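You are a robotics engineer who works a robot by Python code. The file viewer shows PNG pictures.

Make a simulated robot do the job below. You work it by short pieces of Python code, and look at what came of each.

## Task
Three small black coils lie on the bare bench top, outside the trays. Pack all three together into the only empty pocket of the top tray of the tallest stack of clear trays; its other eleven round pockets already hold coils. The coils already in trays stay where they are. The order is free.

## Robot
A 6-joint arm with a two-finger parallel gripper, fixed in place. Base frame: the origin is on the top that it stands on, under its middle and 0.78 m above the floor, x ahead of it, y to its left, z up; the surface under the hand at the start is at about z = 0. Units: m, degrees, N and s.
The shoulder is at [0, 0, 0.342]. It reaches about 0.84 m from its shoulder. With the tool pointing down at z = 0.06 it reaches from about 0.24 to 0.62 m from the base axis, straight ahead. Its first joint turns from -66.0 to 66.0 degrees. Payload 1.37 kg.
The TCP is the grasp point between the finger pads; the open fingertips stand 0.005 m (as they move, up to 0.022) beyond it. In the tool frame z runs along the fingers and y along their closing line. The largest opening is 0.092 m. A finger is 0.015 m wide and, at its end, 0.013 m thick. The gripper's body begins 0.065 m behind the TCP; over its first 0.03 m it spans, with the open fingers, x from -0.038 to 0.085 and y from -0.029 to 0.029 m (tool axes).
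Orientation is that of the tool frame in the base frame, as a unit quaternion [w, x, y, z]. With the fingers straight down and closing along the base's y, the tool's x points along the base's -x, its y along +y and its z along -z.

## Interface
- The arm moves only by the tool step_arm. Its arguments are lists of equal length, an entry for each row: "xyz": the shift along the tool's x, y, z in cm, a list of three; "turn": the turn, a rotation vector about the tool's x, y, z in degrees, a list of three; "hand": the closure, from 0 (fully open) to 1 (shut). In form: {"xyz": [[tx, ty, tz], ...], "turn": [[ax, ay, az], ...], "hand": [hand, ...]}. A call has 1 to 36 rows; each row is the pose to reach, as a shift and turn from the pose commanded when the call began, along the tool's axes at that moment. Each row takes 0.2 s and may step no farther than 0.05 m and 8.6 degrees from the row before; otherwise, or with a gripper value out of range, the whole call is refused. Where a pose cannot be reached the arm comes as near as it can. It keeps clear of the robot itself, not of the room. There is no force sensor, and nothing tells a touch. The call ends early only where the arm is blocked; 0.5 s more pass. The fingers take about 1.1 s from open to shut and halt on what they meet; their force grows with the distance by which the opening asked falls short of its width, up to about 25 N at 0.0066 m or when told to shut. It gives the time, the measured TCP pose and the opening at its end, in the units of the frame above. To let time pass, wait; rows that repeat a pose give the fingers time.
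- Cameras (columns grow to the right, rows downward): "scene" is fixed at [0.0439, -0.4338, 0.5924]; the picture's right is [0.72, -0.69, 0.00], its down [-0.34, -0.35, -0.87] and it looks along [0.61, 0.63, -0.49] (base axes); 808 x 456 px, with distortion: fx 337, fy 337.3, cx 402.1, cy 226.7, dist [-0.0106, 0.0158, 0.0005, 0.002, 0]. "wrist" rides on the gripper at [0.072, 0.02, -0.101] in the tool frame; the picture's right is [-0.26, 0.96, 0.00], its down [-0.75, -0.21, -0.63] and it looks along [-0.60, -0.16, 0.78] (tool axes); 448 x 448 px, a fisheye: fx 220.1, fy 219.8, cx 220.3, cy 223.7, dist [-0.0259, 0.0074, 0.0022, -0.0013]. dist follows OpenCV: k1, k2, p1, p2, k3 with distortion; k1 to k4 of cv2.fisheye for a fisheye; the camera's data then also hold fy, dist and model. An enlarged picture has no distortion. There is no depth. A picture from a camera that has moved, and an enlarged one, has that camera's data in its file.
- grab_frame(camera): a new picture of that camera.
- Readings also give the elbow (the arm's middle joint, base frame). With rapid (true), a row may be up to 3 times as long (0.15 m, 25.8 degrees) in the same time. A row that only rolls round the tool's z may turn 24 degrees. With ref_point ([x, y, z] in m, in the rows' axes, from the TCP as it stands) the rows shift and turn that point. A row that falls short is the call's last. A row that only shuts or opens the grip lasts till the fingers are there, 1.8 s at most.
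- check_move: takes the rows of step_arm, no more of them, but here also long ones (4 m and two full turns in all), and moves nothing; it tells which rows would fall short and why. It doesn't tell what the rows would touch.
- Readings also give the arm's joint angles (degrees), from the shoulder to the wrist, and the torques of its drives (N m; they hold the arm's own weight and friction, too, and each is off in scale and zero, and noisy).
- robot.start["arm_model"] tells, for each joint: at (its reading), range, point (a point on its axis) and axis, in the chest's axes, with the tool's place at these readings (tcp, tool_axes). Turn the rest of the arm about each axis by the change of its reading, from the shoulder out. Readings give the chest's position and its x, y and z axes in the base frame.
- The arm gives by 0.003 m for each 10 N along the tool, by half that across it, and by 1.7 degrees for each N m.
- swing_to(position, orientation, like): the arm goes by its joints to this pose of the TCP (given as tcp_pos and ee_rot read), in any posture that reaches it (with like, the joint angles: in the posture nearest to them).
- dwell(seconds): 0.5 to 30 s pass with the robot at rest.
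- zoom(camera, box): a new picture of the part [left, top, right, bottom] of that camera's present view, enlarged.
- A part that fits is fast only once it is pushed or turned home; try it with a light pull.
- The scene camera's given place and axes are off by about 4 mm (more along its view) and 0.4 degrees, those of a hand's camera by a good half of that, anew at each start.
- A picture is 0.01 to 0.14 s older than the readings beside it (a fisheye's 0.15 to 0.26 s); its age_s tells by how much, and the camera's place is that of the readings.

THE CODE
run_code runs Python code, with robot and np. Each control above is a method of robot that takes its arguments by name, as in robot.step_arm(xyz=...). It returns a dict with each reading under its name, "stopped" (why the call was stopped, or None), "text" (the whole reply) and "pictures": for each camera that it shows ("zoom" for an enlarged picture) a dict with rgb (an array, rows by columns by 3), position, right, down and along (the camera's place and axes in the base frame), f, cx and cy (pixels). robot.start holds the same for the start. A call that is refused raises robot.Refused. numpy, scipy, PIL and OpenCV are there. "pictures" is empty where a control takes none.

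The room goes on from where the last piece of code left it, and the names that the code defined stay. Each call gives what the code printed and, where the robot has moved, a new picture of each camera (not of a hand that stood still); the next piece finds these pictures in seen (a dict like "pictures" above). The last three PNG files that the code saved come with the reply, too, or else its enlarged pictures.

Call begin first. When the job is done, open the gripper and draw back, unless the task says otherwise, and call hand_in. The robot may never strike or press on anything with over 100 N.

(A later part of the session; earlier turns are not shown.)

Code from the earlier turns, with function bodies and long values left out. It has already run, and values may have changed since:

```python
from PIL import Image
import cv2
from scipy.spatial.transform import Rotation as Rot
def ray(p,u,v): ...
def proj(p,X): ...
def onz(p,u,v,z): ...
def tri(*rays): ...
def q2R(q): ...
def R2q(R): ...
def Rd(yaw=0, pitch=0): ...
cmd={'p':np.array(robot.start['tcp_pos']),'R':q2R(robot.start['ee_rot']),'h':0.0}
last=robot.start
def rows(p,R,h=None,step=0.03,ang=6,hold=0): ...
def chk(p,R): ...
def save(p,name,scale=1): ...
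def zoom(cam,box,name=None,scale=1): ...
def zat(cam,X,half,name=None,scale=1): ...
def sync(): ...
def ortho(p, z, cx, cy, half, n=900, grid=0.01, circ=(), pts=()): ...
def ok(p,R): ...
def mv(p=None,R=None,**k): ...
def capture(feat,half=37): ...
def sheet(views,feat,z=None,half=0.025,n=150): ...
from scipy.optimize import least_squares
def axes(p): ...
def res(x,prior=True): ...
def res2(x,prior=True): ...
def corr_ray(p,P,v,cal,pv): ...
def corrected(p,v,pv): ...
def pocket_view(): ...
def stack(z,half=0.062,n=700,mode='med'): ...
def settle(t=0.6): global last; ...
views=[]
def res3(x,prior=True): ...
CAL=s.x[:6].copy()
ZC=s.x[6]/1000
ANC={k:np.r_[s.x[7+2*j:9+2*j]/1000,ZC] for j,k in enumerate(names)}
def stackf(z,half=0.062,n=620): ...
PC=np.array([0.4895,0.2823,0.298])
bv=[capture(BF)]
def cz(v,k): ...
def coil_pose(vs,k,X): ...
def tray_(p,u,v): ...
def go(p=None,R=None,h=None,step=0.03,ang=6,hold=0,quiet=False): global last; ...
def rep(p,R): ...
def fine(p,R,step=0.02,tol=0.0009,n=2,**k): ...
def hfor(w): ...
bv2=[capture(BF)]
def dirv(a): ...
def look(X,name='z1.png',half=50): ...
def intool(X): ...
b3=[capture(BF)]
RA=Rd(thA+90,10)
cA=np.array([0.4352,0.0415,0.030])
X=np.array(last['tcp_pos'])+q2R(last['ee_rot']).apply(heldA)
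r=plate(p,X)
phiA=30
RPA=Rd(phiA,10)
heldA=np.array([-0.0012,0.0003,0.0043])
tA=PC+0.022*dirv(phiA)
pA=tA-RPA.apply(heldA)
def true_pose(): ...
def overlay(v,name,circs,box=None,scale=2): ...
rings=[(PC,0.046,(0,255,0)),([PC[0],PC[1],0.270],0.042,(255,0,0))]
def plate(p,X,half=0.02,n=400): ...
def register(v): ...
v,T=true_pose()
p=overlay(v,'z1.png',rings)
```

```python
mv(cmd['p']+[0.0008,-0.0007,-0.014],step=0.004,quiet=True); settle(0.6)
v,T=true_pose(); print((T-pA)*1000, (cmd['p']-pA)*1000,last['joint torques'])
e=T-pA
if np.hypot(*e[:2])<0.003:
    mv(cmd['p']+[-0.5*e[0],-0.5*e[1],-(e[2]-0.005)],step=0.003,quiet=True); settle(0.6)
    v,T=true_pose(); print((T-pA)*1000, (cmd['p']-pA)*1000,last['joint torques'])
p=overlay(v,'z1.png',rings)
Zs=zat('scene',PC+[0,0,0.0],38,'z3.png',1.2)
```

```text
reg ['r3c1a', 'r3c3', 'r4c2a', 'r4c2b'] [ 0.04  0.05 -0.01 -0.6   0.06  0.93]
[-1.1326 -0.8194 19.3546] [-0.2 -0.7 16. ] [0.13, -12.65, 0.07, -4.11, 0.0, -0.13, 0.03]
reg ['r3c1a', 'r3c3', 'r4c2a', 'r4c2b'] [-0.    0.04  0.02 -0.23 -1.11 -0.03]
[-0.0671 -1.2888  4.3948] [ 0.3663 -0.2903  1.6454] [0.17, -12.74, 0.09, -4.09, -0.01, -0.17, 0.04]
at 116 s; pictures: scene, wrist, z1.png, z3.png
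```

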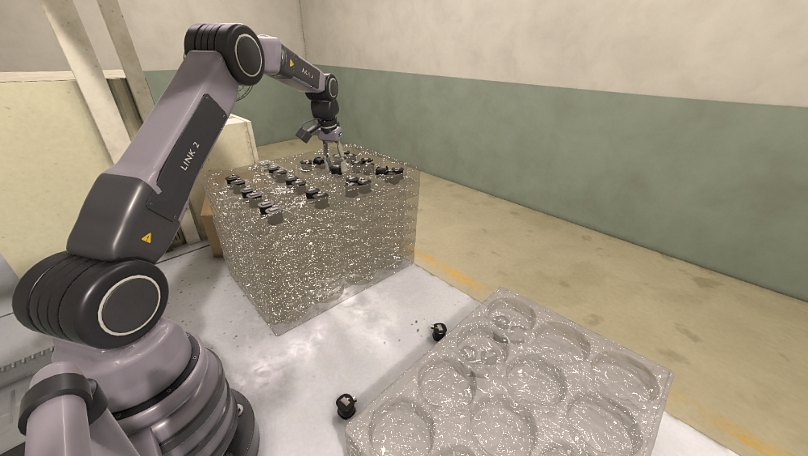

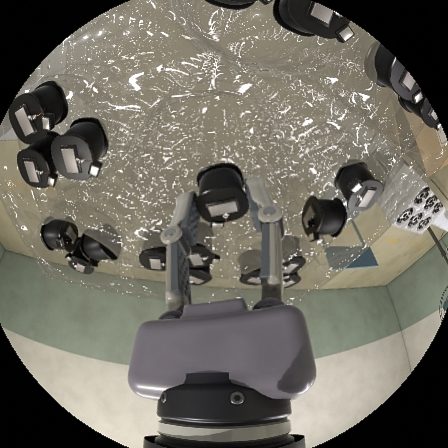

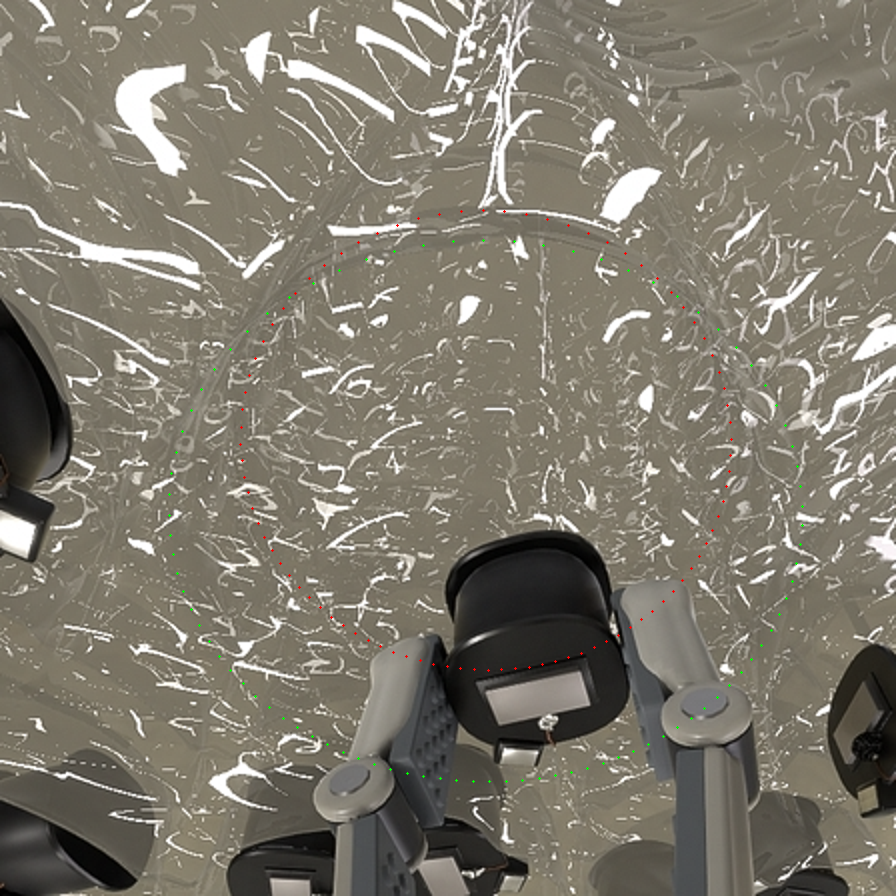

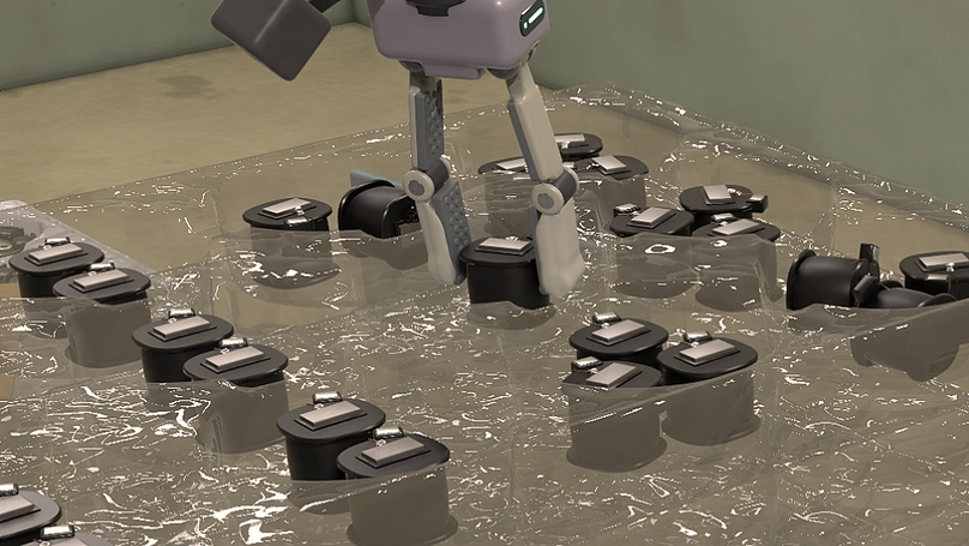

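```python
mv(cmd['p']+[0,0.0005,-0.0042],step=0.002,quiet=True); settle(0.6)
v,T=true_pose(); print((T-pA)*1000, last['joint torques'])
go(h=hfor(0.0375),hold=2); settle(0.6); print(last['opening'])
p=look(tA,'z1.png'); print(plate(p,tA),tA)
mv(cmd['p']+[0,0,0.03],step=0.006,quiet=True)
mv(cmd['p']+[0,0,0.04],step=0.02,quiet=True); settle(0.6)
v,T=true_pose()
p=overlay(v,'z2.png',rings); rA=plate(p,tA); print(rA,(rA[1]-PC)*1000)
Zs=zat('scene',PC+[0,0,0.0],38,'z3.png',1.2)
```

```text
reg ['r3c1a', 'r3c3', 'r4c2a', 'r4c2b'] [-0.01 -0.01  0.03 -0.13  0.22  0.03]
[-0.8628 -0.6538  0.6523] [0.02, -10.32, 0.09, -2.91, -0.02, -0.1, 0.05]
tcp [0.5062, 0.2927, 0.3003] err [-1.2  0.4  1.2] [-0.22  0.21 -0.23] open 0.0373 j [-30.0, 46.1, 0.0, 65.7, 0.0, 58.5, 0.1] tq [0.14, -12.6, 0.24, -3.97, 0.0, -0.1, 0.03]
0.0373
(np.float64(0.10974161315345737), array([0.508 , 0.294 , 0.2977]), 16.41472930908203, 8.566740417480469, -60.945396423339844) [0.5086 0.2933 0.2977]
reg ['r3c1a', 'r3c1b', 'r3c3', 'r4c2b'] [-0.03 -0.01  0.04  0.18 -1.05 -0.49]
(np.float64(0.5231287379831674), array([0.5087, 0.2942, 0.2977]), 16.653927612304688, 8.452114868164063, -61.52579879760742) [19.1994 11.8791 -0.3493]
at 122 s; pictures: scene, wrist, z1.png, z2.png, z3.png
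```

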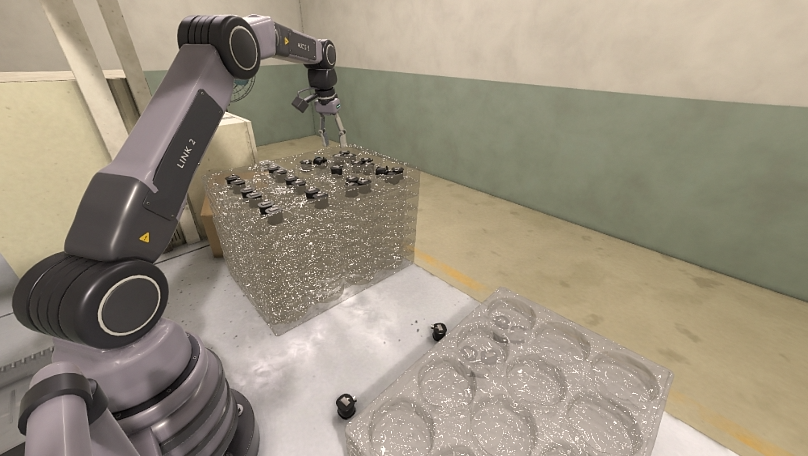

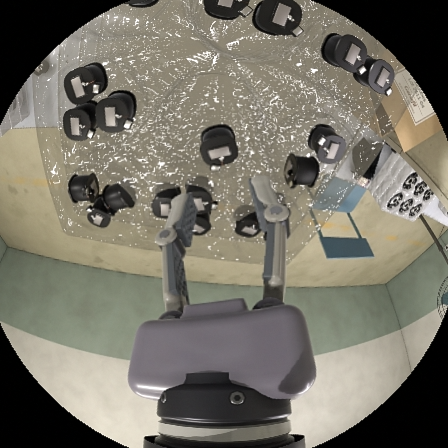

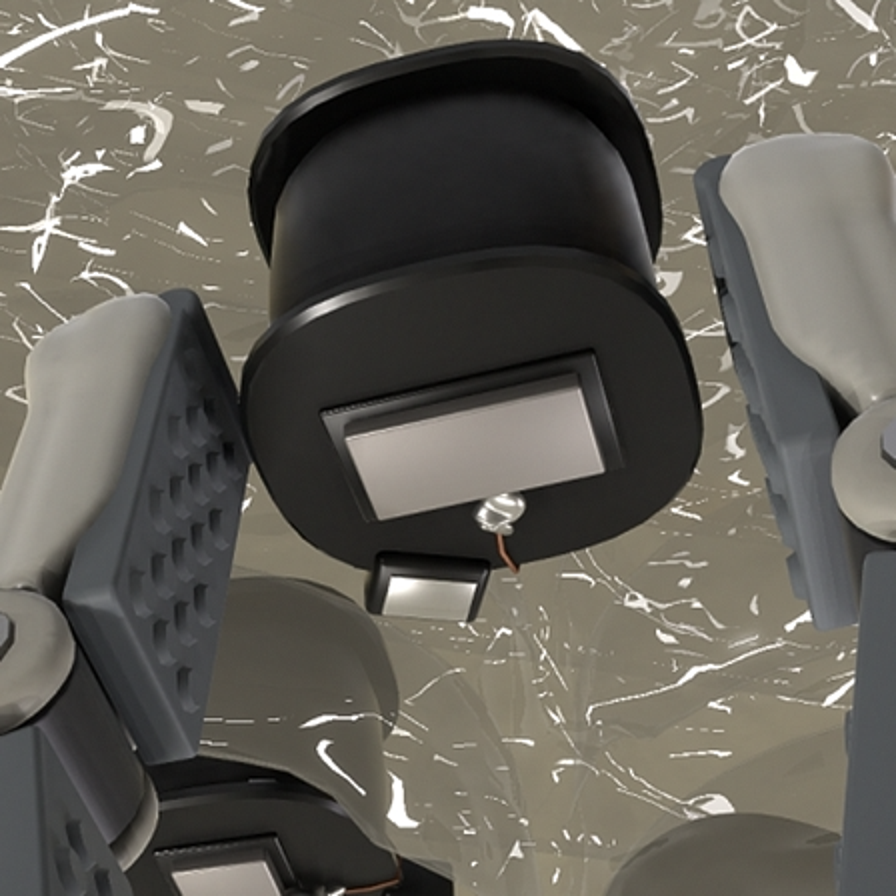

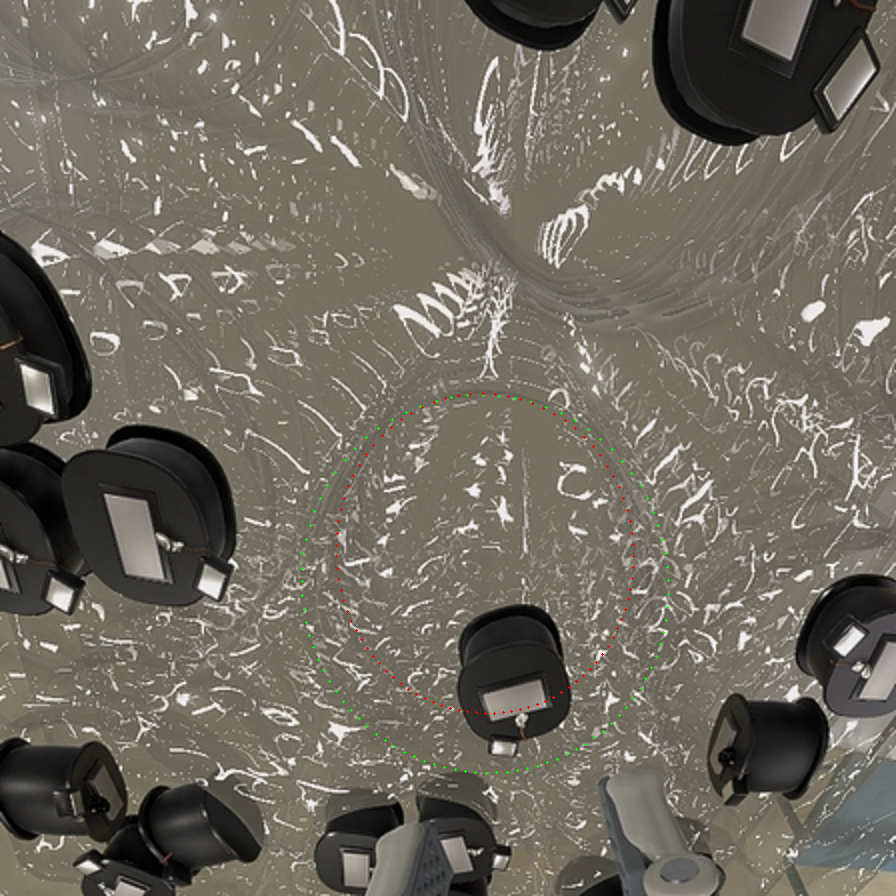

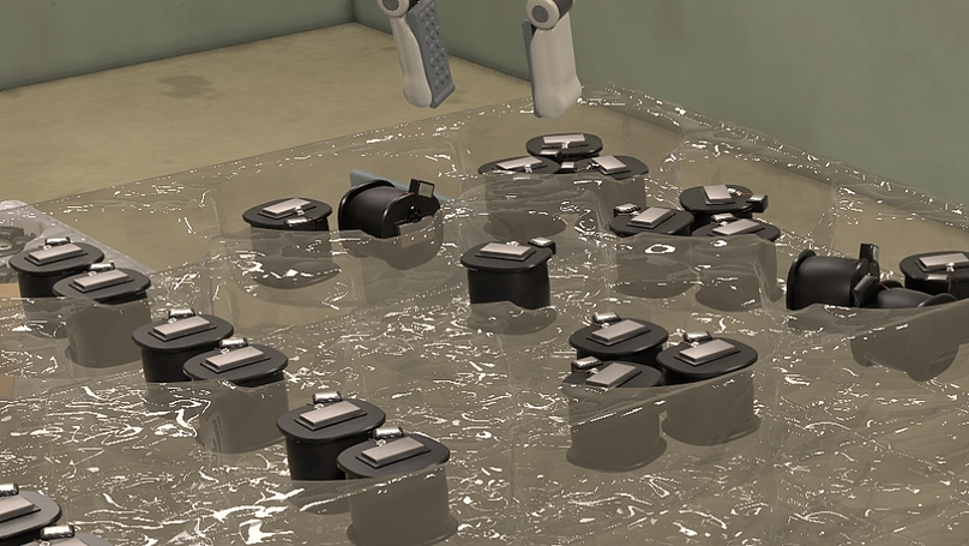

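```python
posA=rA[1].copy()
mv([0.47,0.15,0.39],Rd(0),h=hfor(0.05),quiet=True)
mv([0.46,-0.05,0.38],Rd(-20),quiet=True)
cB=np.array([0.485,-0.104,0.030]); thB=55.3; RB=Rd(thB-90)
mv([0.47,-0.08,0.16],RB,quiet=True)
fine([cB[0],cB[1],0.10],RB,n=1)
p=look(cB); r=plate(p,cB); print(r,intool(r[1]))
```

```text
tcp [0.4859, -0.1046, 0.1005] err [ 0.9 -0.6  0.5] [0.03 0.11 0.26] open 0.0497 j [12.1, 56.7, 0.0, 89.8, 0.1, 33.7, 22.4] tq [0.08, -12.51, 0.17, -2.42, -0.02, -0.02, 0.04]
(np.float64(0.20556201811573147), array([ 0.484 , -0.1039,  0.03  ]), 16.538058471679687, 8.586960601806641, 55.407711029052734) [ 0.0018 -0.0005  0.0705]
at 130 s; pictures: scene, wrist, z1.png
```

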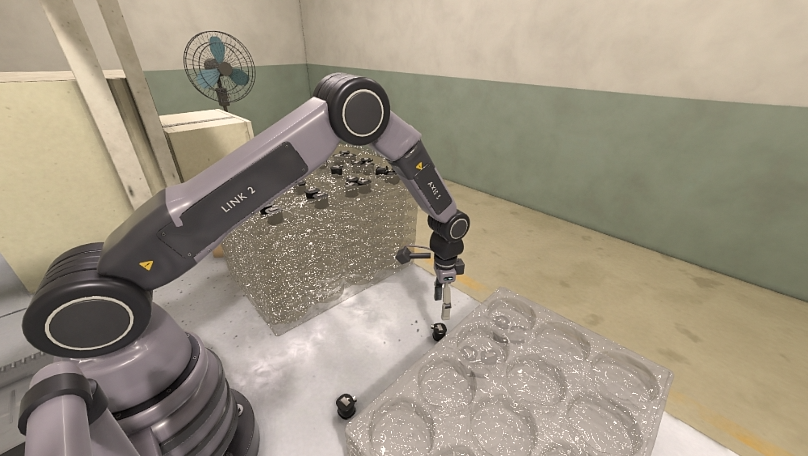

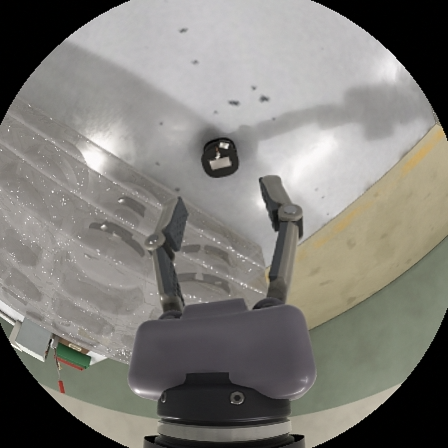

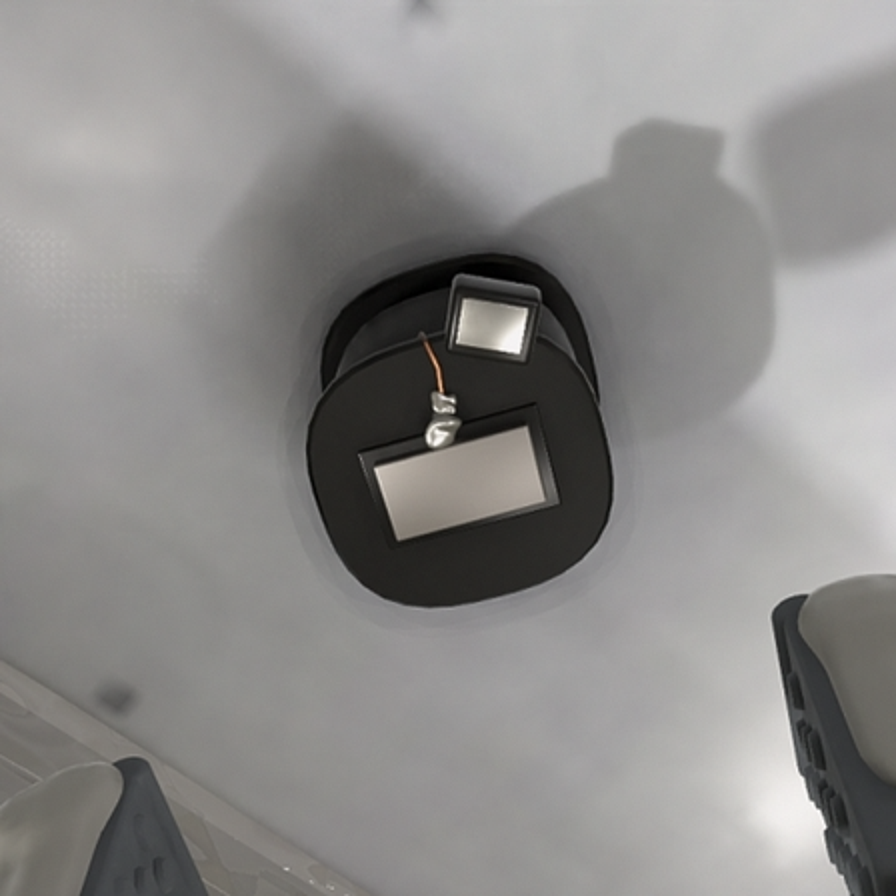

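```python
def descend(c,th,R):
    # returns True when the fingers straddle the coil
    w=dirv(th+90)
    for z in (0.060,0.034):
        p=look(c); r=plate(p,c)
        if r is None or r[0]>2.5 or np.linalg.norm(r[1]-c)>0.006: print('coil not where expected',r); return False
        g=r[1]-0.002*w; g[2]=z
        mv(cmd['p']+g-np.array(last['tcp_pos']),R,step=0.008,quiet=True); settle(0.6)
    p=look(c); r=plate(p,c); print(r,intool(r[1]),last['tcp_pos'])
    return True
cB=r[1].copy()
print(descend(cB,thB,RB))
Zs=zat('scene',cB+[0,0,0.02],38,'z3.png',1.2)
```

```text
coil not where expected (np.float64(4.150449506300903), array([ 0.4859, -0.1024,  0.03  ]), 12.556338500976564, 8.477330780029297, 55.491477966308594)
False
at 132 s; pictures: scene, wrist, z1.png, z3.png
```

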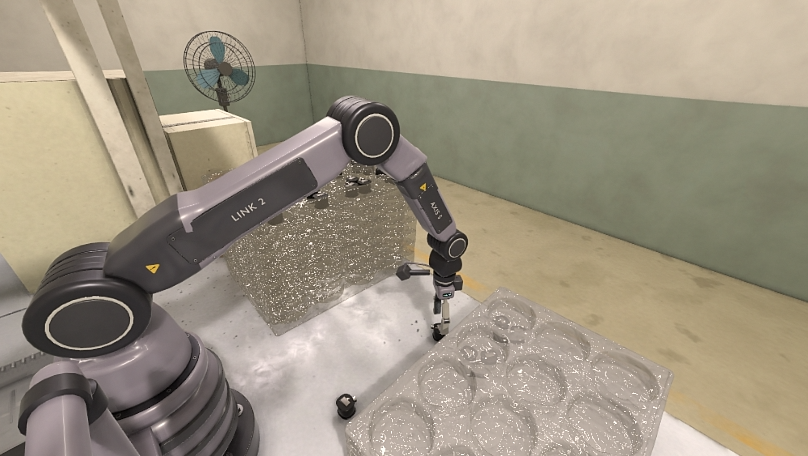

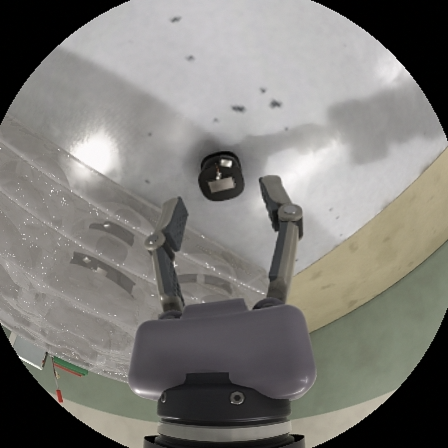

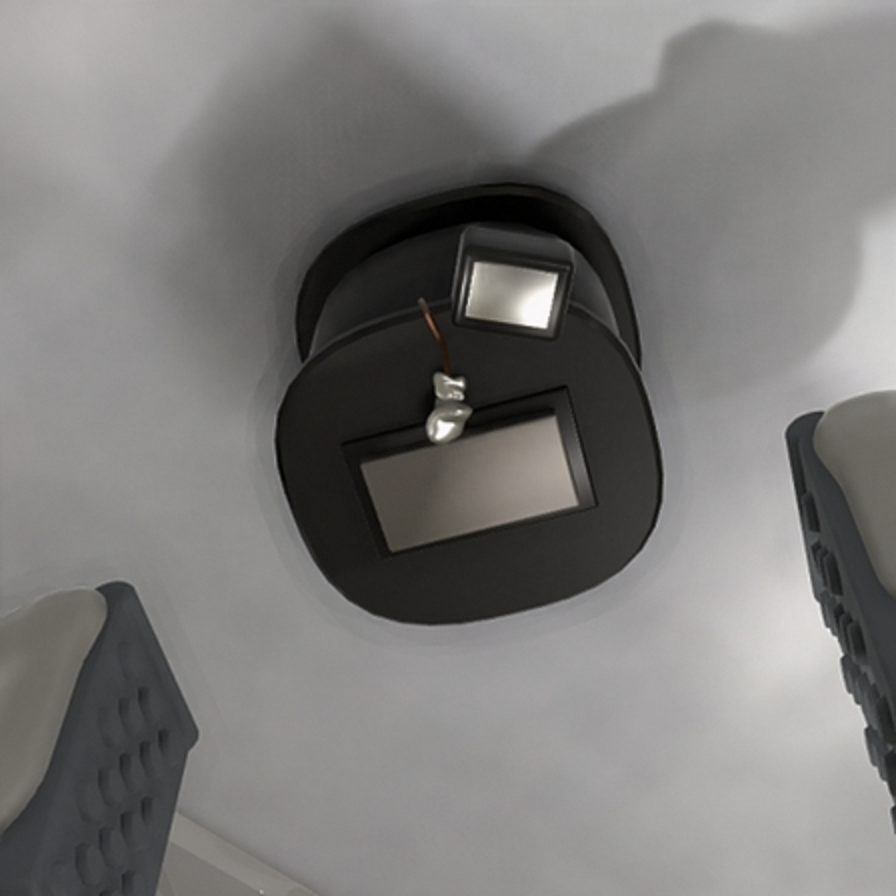

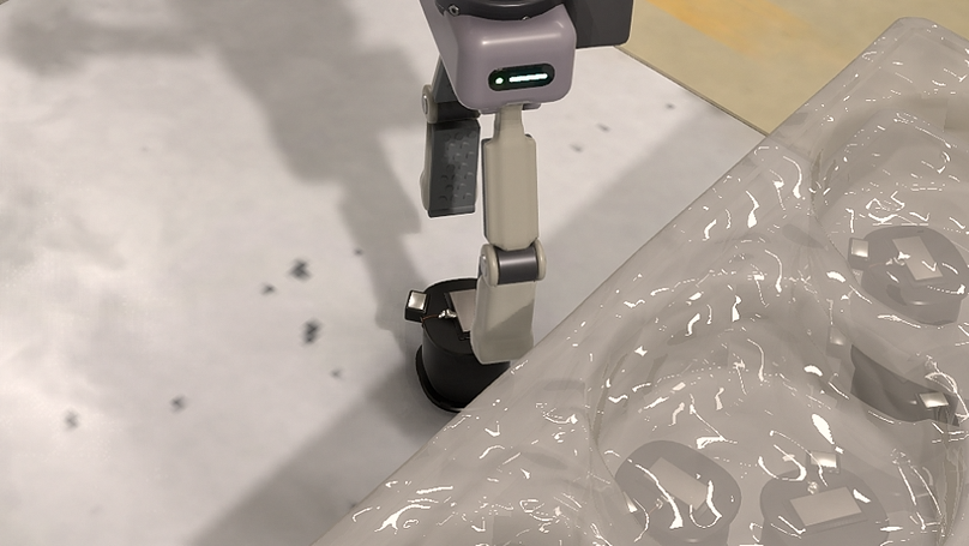

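```python
def plate(p,X,half=0.02,n=400):
    im=ortho(p,X[2],X[0],X[1],half,n,grid=0)
    g=cv2.cvtColor(im,cv2.COLOR_RGB2GRAY)
    best=None
    for th in (42,50,58,66,75,85,95,105,115,125):
        m=cv2.morphologyEx((g>th).astype(np.uint8),cv2.MORPH_OPEN,cv2.getStructuringElement(cv2.MORPH_ELLIPSE,(41,41)))
        cs,_=cv2.findContours(m,cv2.RETR_EXTERNAL,cv2.CHAIN_APPROX_NONE)
        for c in cs:
            (u,v),(w,h),a=cv2.minAreaRect(c); s=2*half/n*1000
            L,Wd=max(w,h)*s,min(w,h)*s
            sc=abs(L-16.4)+abs(Wd-8.6)*1.5+np.hypot(u-n/2,v-n/2)*s*0.05
            if best is None or sc<best[0]: best=(sc,u,v,L,Wd,a if w>h else a+90)
    if best is None: return None
    sc,u,v,L,Wd,a=best
    P=np.array([X[0]+half-v/(n-1)*2*half,X[1]+half-u/(n-1)*2*half,X[2]])
    return sc,P,L,Wd,(90-a+90)%180-90
print(descend(cB,thB,RB))
Zs=zat('scene',cB+[0,0,0.02],38,'z3.png',1.2)
```

```text
(np.float64(0.10463132694701613), array([ 0.4835, -0.1038,  0.03  ]), 16.419453430175782, 8.560344696044922, 55.784297943115234) [ 0.0017 -0.0003  0.0051] [0.4851, -0.1045, 0.0351]
True
at 135 s; pictures: scene, wrist, z1.png, z3.png
```

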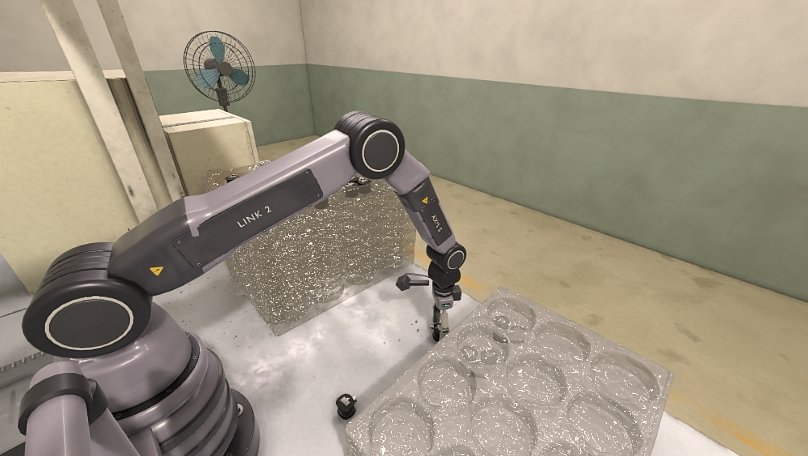

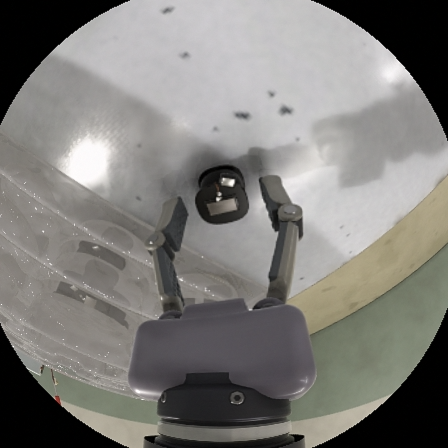

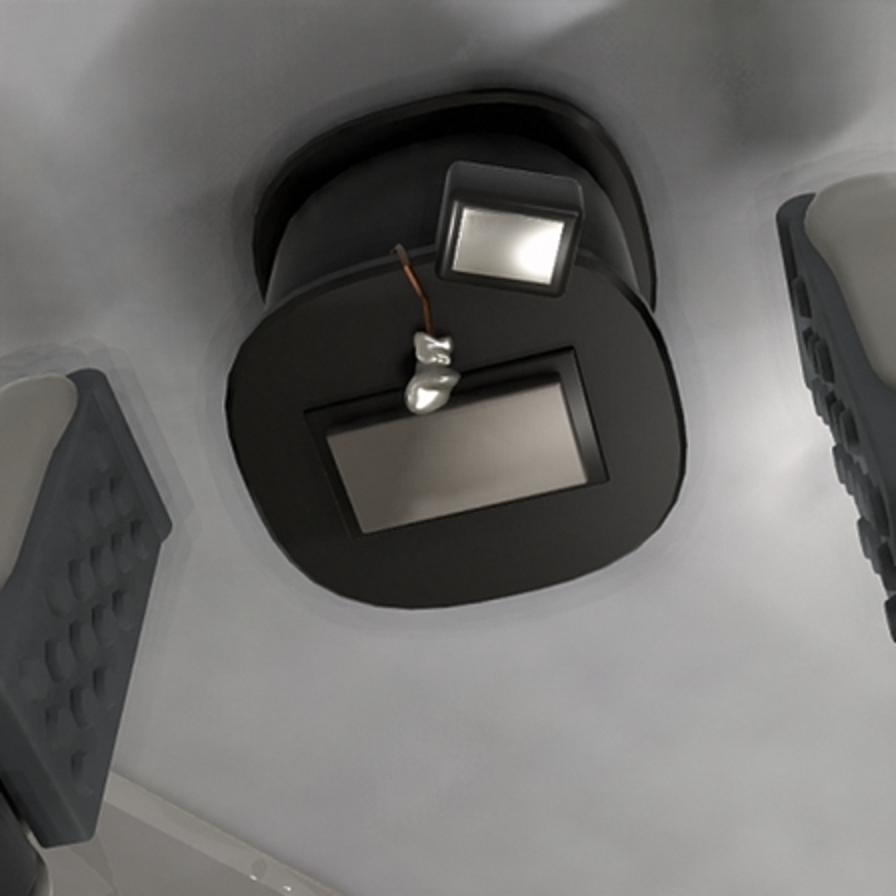

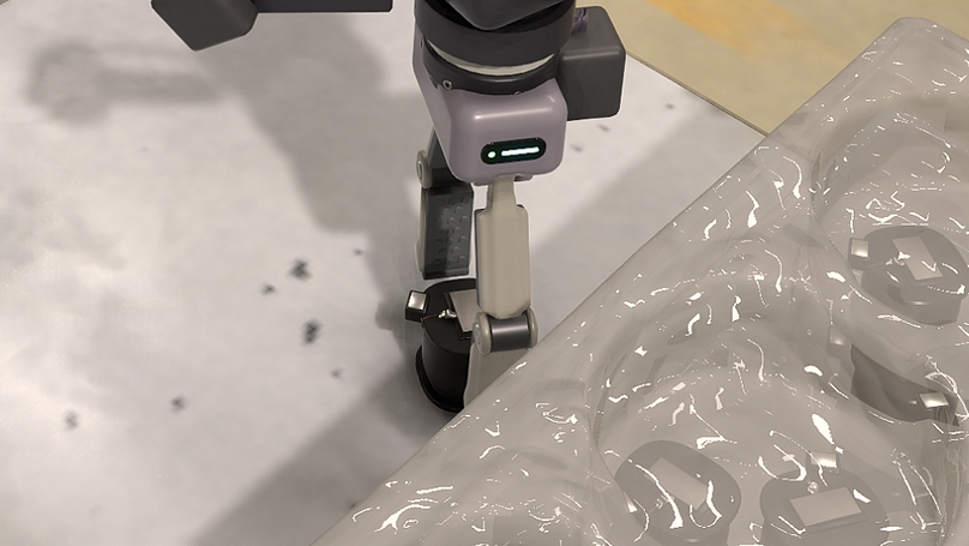

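```python
go(h=hfor(0.026),hold=2); settle(0.5)
p=look(cB); r=plate(p,cB); heldB=intool(r[1]); print(r,heldB)
mv(cmd['p']+[0,0.005,0.05],step=0.015); settle(0.5)
X=np.array(last['tcp_pos'])+q2R(last['ee_rot']).apply(heldB)
p=look(X,'z2.png'); r=plate(p,X); print(r,intool(r[1]))
assert r[0]<2.5 and last['opening']>0.029
mv([0.47,-0.05,0.385],RB,quiet=True)
phiB=151; RPB=Rd(phiB-180)
heldB=(heldB+intool(X))/2 if 0 else heldB
tB=PC+0.022*dirv(phiB); tB[2]=ZC
pB=tB-RPB.apply(heldB); print(pB)
mv(pB+[0,0,0.08],RPB,quiet=True)
fine(pB+[0,0,0.058],RPB,n=1)
mv(cmd['p']+[0,0,-0.012],step=0.004,quiet=True); settle(0.6)
ANC['A']=posA
v,T=true_pose(); print((T-pB)*1000)
p=overlay(v,'z1.png',rings)
Zs=zat('scene',PC+[0,0,0.02],38,'z3.png',1.2)
```

```text
tcp [0.4851, -0.1045, 0.0351] err [ 0.4 -0.1  2.2] [0.03 0.11 0.15] open 0.0322 j [12.2, 65.4, 0.0, 86.9, 0.1, 27.8, 22.2] tq [0.14, -12.88, 0.09, -2.13, -0.01, 0.01, 0.04]
(np.float64(0.12474032401493493), array([ 0.4834, -0.1038,  0.03  ]), 16.46473083496094, 8.62110595703125, 55.653900146484375) [ 0.0018 -0.0004  0.0051]
tcp [0.4852, -0.0991, 0.0838] err [0.5 0.3 0.9] [-0.08  0.14  0.26] open 0.0322 j [11.6, 58.7, 0.0, 89.5, 0.1, 31.9, 22.9] tq [-0.01, -12.48, 0.14, -2.75, 0.0, 0.09, 0.06]
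(np.float64(0.3533910904499503), array([ 0.4866, -0.1001,  0.0784]), 16.502330017089843, 8.653321838378906, 56.309932708740234) [-0.0016 -0.0001  0.0051]
[0.472  0.2924 0.3028]
tcp [0.4742, 0.2936, 0.3601] err [ 2.2  1.2 -0.7] [-0.22  0.06  0.29] open 0.0322 j [-31.9, 44.7, 0.0, 55.6, -0.1, 79.8, 60.7] tq [0.04, -12.69, 0.16, -3.94, 0.01, 0.02, 0.05]
reg ['r2c2a', 'r2c2b', 'r3c1b', 'r3c3'] [-0.09 -0.07 -0.    0.59 -0.24 -0.84]
[ 0.4002 -1.6447 45.6044]
at 149 s; pictures: scene, wrist, z2.png, z1.png, z3.png
```

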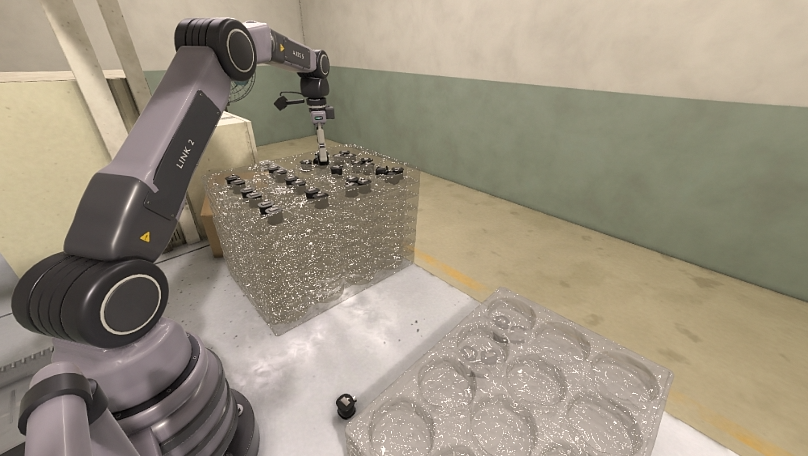

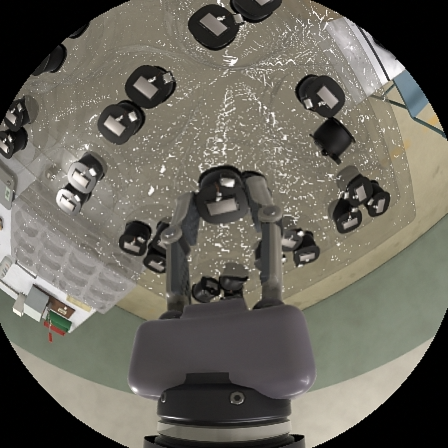

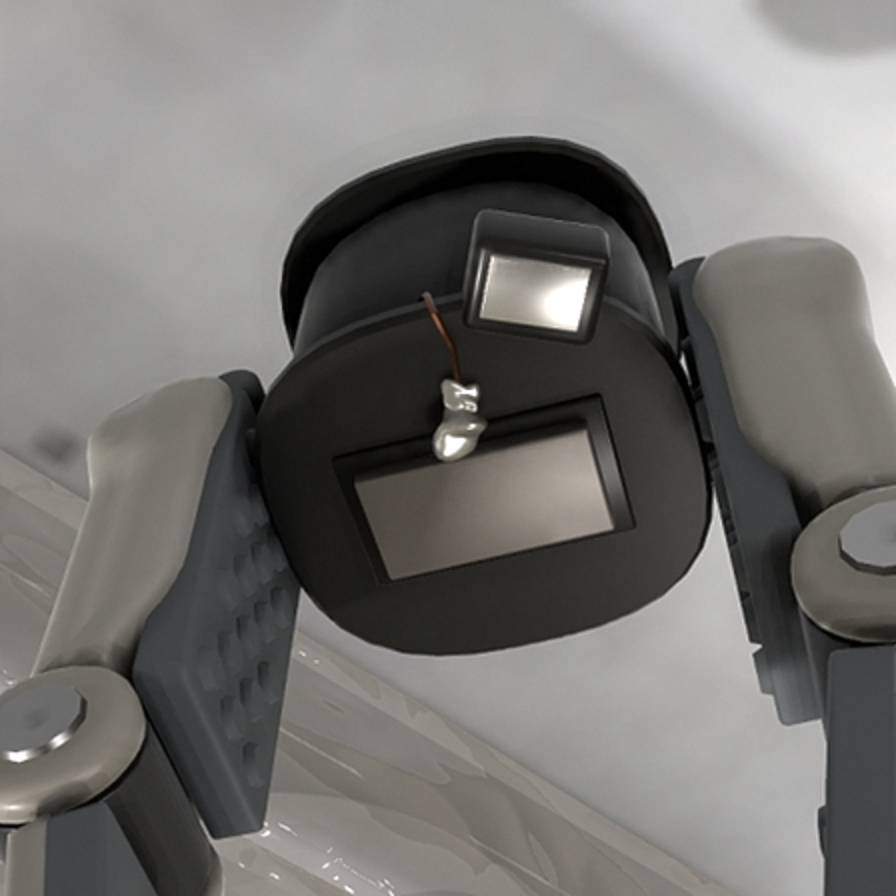

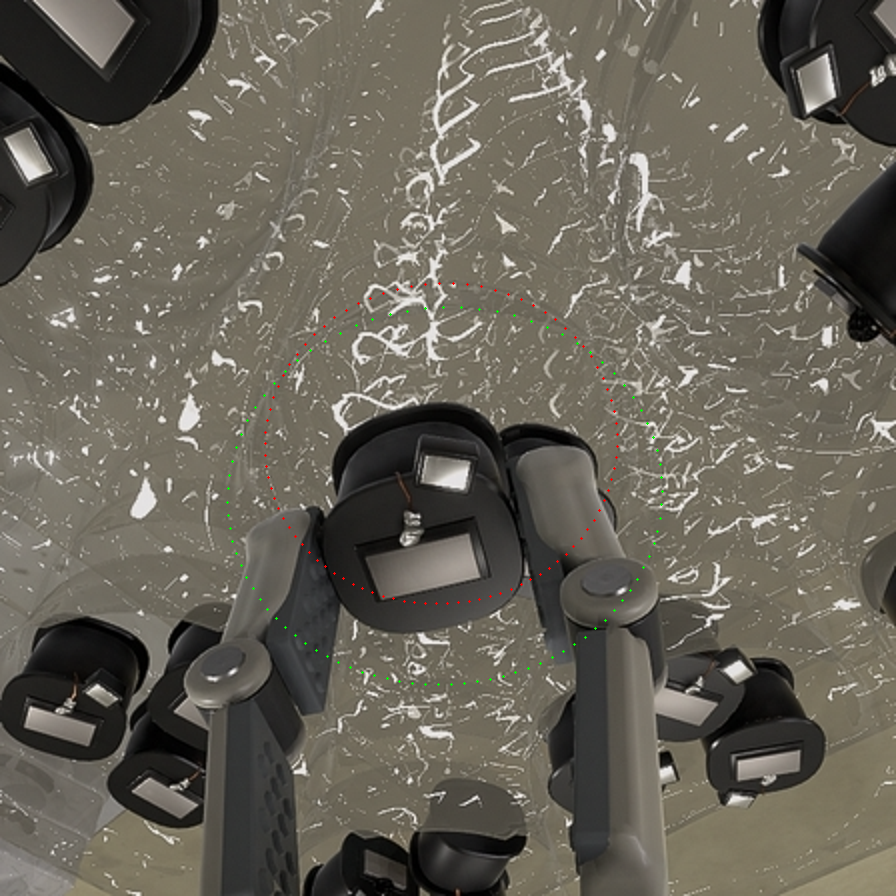

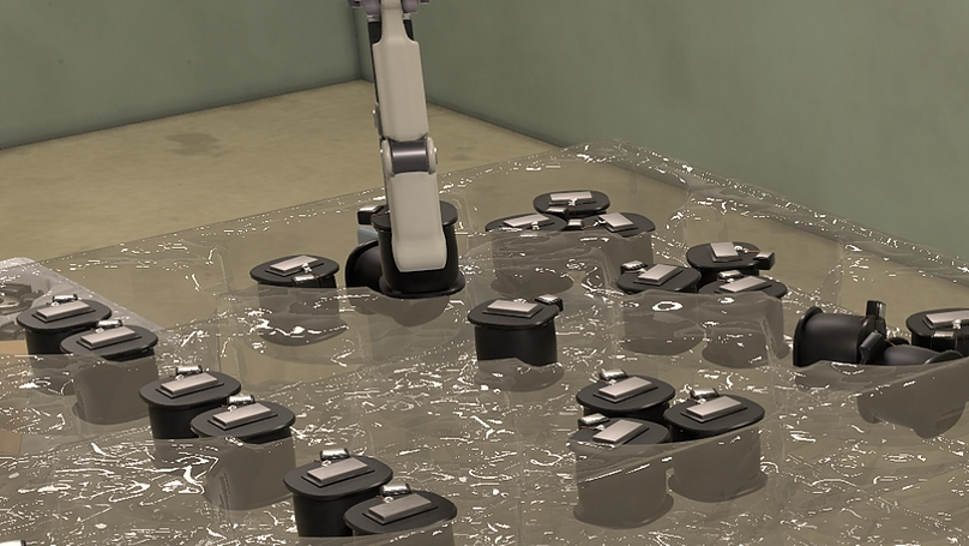

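```python
offs=np.array([v['R'].inv().apply(v['full']['position']-v['tcp']) for v in views+bv+bv2+b3]); print(offs.mean(0),offs.std(0))
AX=np.mean([v['R'].inv().as_matrix()@axes(v['full']) for v in views+bv+bv2],0)
AX=Rot.from_matrix(AX).as_matrix(); CM=np.array([0.072,0.02,-0.101])
def nominal(p):
    q=dict(p); R=q2R(last['ee_rot']); q['position']=np.array(last['tcp_pos'])+R.apply(CM)
    q['right'],q['down'],q['along']=(R.as_matrix()@AX).T
    return q
def zoom(cam,box,name=None,scale=1):
    p=robot.zoom(camera=cam,box=[int(b) for b in box])['pictures']['zoom']
    if name: save(p,name,scale)
    return nominal(p) if cam=='wrist' else p
X=np.array(last['tcp_pos'])+q2R(last['ee_rot']).apply(heldB)
p=look(X,'z2.png'); r=plate(p,X); print(r,intool(r[1]))
v,T=true_pose(); print((T-pB)*1000)
```

```text
[ 0.0714  0.0196 -0.1021] [0.0011 0.0008 0.0007]
(np.float64(0.24602422797339657), array([0.471 , 0.2928, 0.3441]), 16.24549102783203, 8.590780639648438, 61.89864921569824) [0.0016 0.0011 0.0051]
reg ['r2c2a', 'r2c2b', 'r3c1b', 'r3c3', 'r4c2a'] [ 0.01 -0.06 -0.01 -0.65  0.76  0.57]
[-0.8436 -0.6445 47.0119]
at 149 s; pictures: z2.png
```

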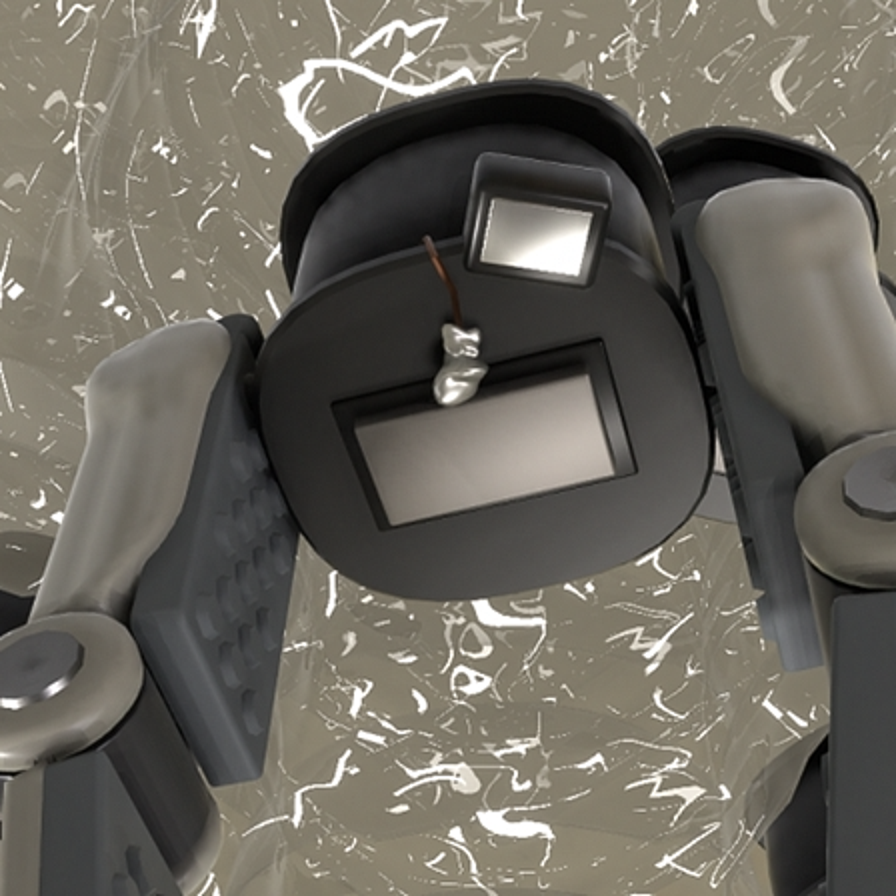

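```python
CM=np.array([0.0715,0.0197,-0.102])
def inhand(held):
    X=np.array(last['tcp_pos'])+q2R(last['ee_rot']).apply(held)
    p=look(X,'z2.png'); r=plate(p,X); h=intool(r[1]); print('inhand',h,np.round([r[0],r[2],r[3],r[4]],2)); return h
def lower(pT,levels):
    for dz in levels:
        v,T=true_pose(); e=T-pT; print((e*1000).round(1),last['joint torques'])
        if np.hypot(*e[:2])>0.004: print('off'); return None
        mv(cmd['p']+[-0.7*e[0],-0.7*e[1],-(e[2]-dz)],step=0.003,quiet=True); settle(0.6)
    v,T=true_pose(); e=T-pT; print((e*1000).round(1),last['joint torques'])
    return v,e
heldB=inhand(heldB)
pB=tB-RPB.apply(heldB)
v,e=lower(pB,[0.034,0.018,0.005])
inhand(heldB)
p=overlay(v,'z1.png',rings)
Zs=zat('scene',PC+[0,0,0.0],38,'z3.png',1.2)
```

```text
inhand [0.0004 0.0007 0.0051] [ 0.15 16.34  8.59 62.1 ]
reg ['r2c2a', 'r2c2b', 'r3c1b', 'r3c3', 'r4c2a'] [-0.03  0.12 -0.14 -0.78  1.03 -0.83]
[ 0.7 -0.1 45.6] [0.06, -12.62, 0.1, -4.06, 0.01, 0.01, 0.02]
reg ['r2c2a', 'r2c2b', 'r3c1b', 'r3c3', 'r4c2a'] [-0.04 -0.05 -0.06 -1.13 -0.14 -0.59]
[ 0.2 -0.6 34.2] [0.0, -12.73, 0.2, -3.92, 0.01, -0.02, 0.05]
reg ['r2c2a', 'r2c2b', 'r3c1b', 'r3c3', 'r4c2a'] [-0.07 -0.04 -0.15 -1.08 -0.03 -0.21]
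[ 1.1 -0.1 18.5] [0.18, -12.81, 0.12, -3.91, 0.01, -0.01, 0.02]
reg ['r2c2a', 'r2c2b', 'r3c1a', 'r3c1b', 'r3c3', 'r4c2a'] [ 0.09  0.04 -0.05  0.21 -0.59  0.38]
[-0.  -0.1  5.3] [-0.01, -12.66, 0.06, -4.02, 0.0, -0.02, 0.03]
inhand [0.0005 0.0006 0.0051] [ 0.09 16.37  8.64 61.7 ]
at 154 s; pictures: scene, wrist, z2.png, z1.png, z3.png
```

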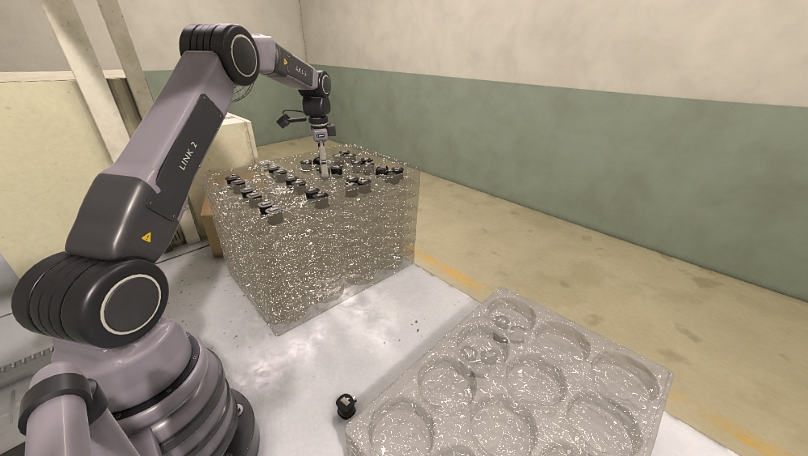

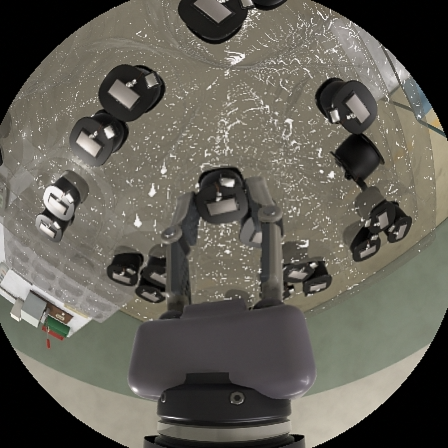

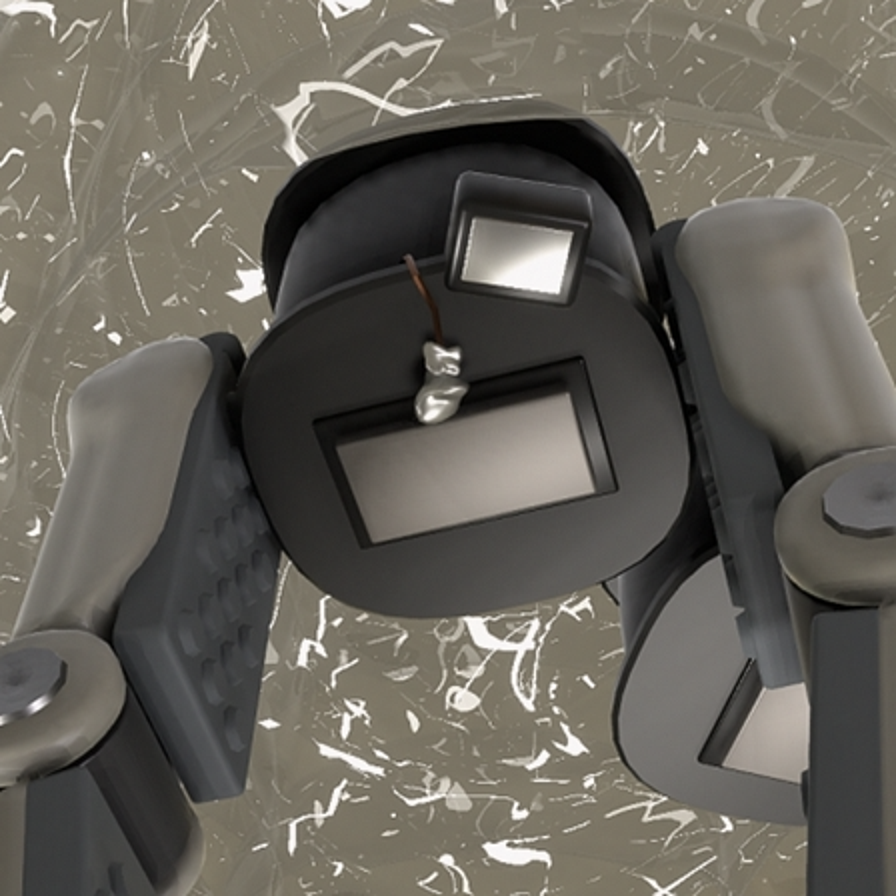

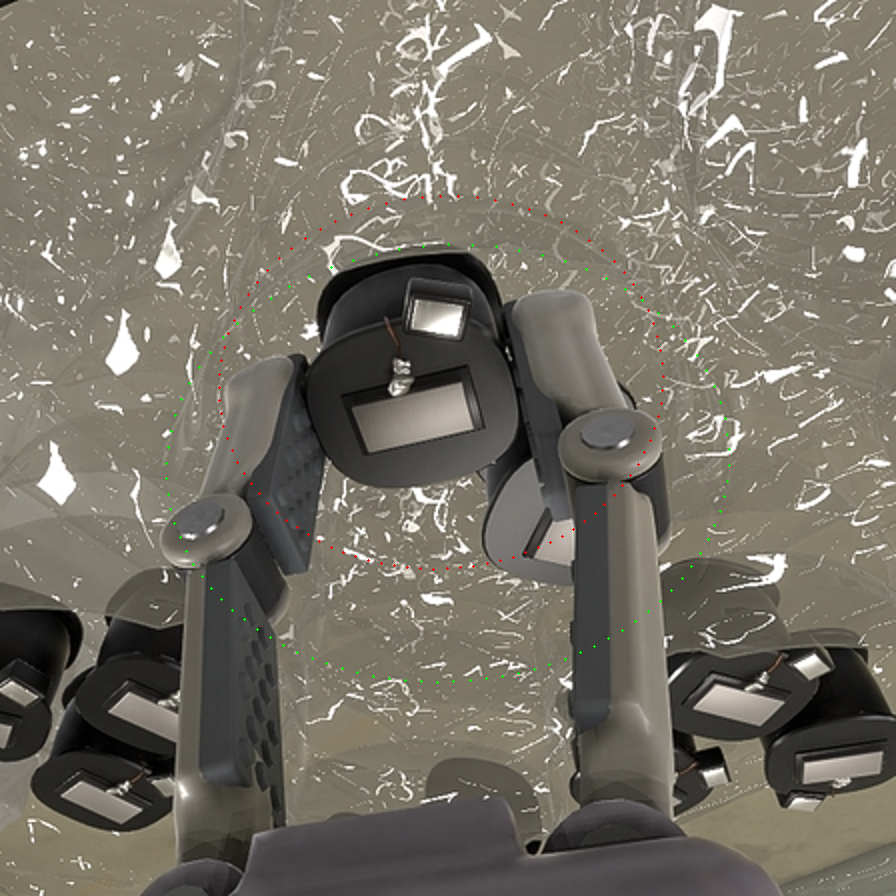

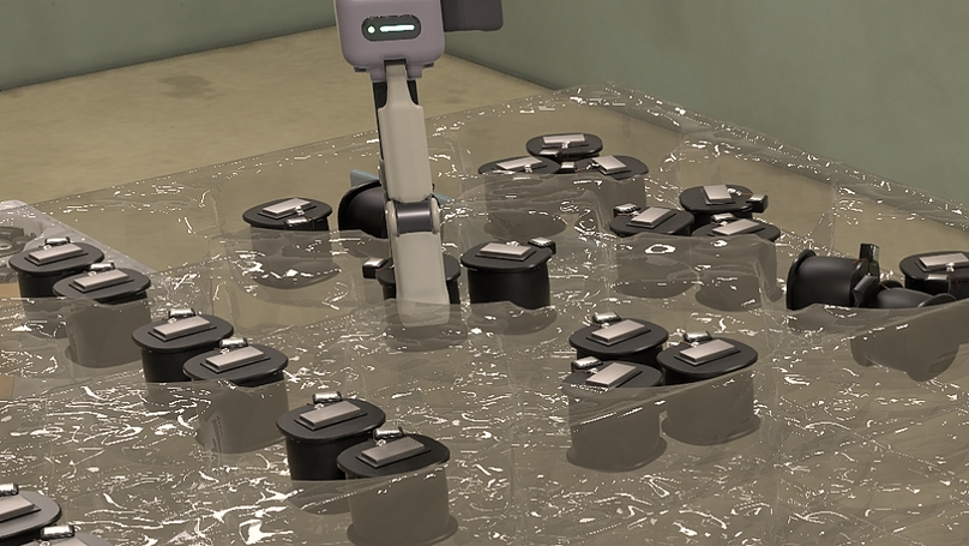

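```python
def setdown(pT,e):
    t0=last['joint torques'][1]
    mv(cmd['p']+[0,0,-(e[2]-0.0008)],step=0.002,quiet=True); settle(0.6)
    v,T=true_pose(); print(((T-pT)*1000).round(1), last['joint torques'])
    if last['joint torques'][1]<t0+0.6 and (T-pT)[2]>0.0005:
        mv(cmd['p']+[0,0,-0.001],step=0.002,quiet=True); settle(0.6)
        v,T=true_pose(); print(((T-pT)*1000).round(1), last['joint torques'])
    go(h=hfor(0.0372),hold=2); settle(0.6)
    mv(cmd['p']+[0,0,0.03],step=0.006,quiet=True)
    mv(cmd['p']+[0,0,0.05],step=0.02,quiet=True); settle(0.6)
setdown(pB,e)
v,T=true_pose()
p=overlay(v,'z2.png',rings)
for t in (tA,tB):
    r=plate(p,t); print(r,(r[1]-PC)*1000)
posB=r[1].copy()
Zs=zat('scene',PC+[0,0,0.0],38,'z3.png',1.2)
```

```text
reg ['r2c2a', 'r2c2b', 'r3c1a', 'r3c1b', 'r3c3', 'r4c2a'] [-0.   -0.02  0.06  0.16 -1.01  0.19]
[ 0.  -0.1  1. ] [0.21, -12.42, 0.08, -3.73, -0.01, -0.04, 0.04]
reg ['r2c2a', 'r2c2b', 'r3c1a', 'r3c1b', 'r3c3', 'r4c2a'] [-0.   -0.   -0.05  0.14 -1.01  0.16]
[ 0.  -0.1  1. ] [0.02, -10.99, 0.19, -3.14, 0.01, 0.01, 0.05]
tcp [0.47, 0.2922, 0.3029] err [-0.6 -0.8  1. ] [ 0.16 -0.28  0.29] open 0.0373 j [-31.8, 46.1, 0.0, 64.8, 0.0, 68.8, 60.6] tq [0.06, -12.62, 0.15, -3.83, 0.02, 0.0, 0.05]
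reg ['r2c2a', 'r2c2b', 'r2c1b', 'r3c1b', 'r3c3', 'r4c2a'] [-0.04  0.1  -0.11  0.3   0.06  0.01]
(np.float64(5.027928417315634), array([0.4928, 0.2824, 0.2977]), 14.457107543945312, 7.1784423828125, -51.21563720703125) [ 3.2638  0.1252 -0.3493]
(np.float64(0.3691872301676782), array([0.4706, 0.2922, 0.2977]), 16.589649963378907, 8.693695068359375, 61.29404640197754) [-18.9269   9.9242  -0.3493]
at 162 s; pictures: scene, wrist, z2.png, z3.png
```

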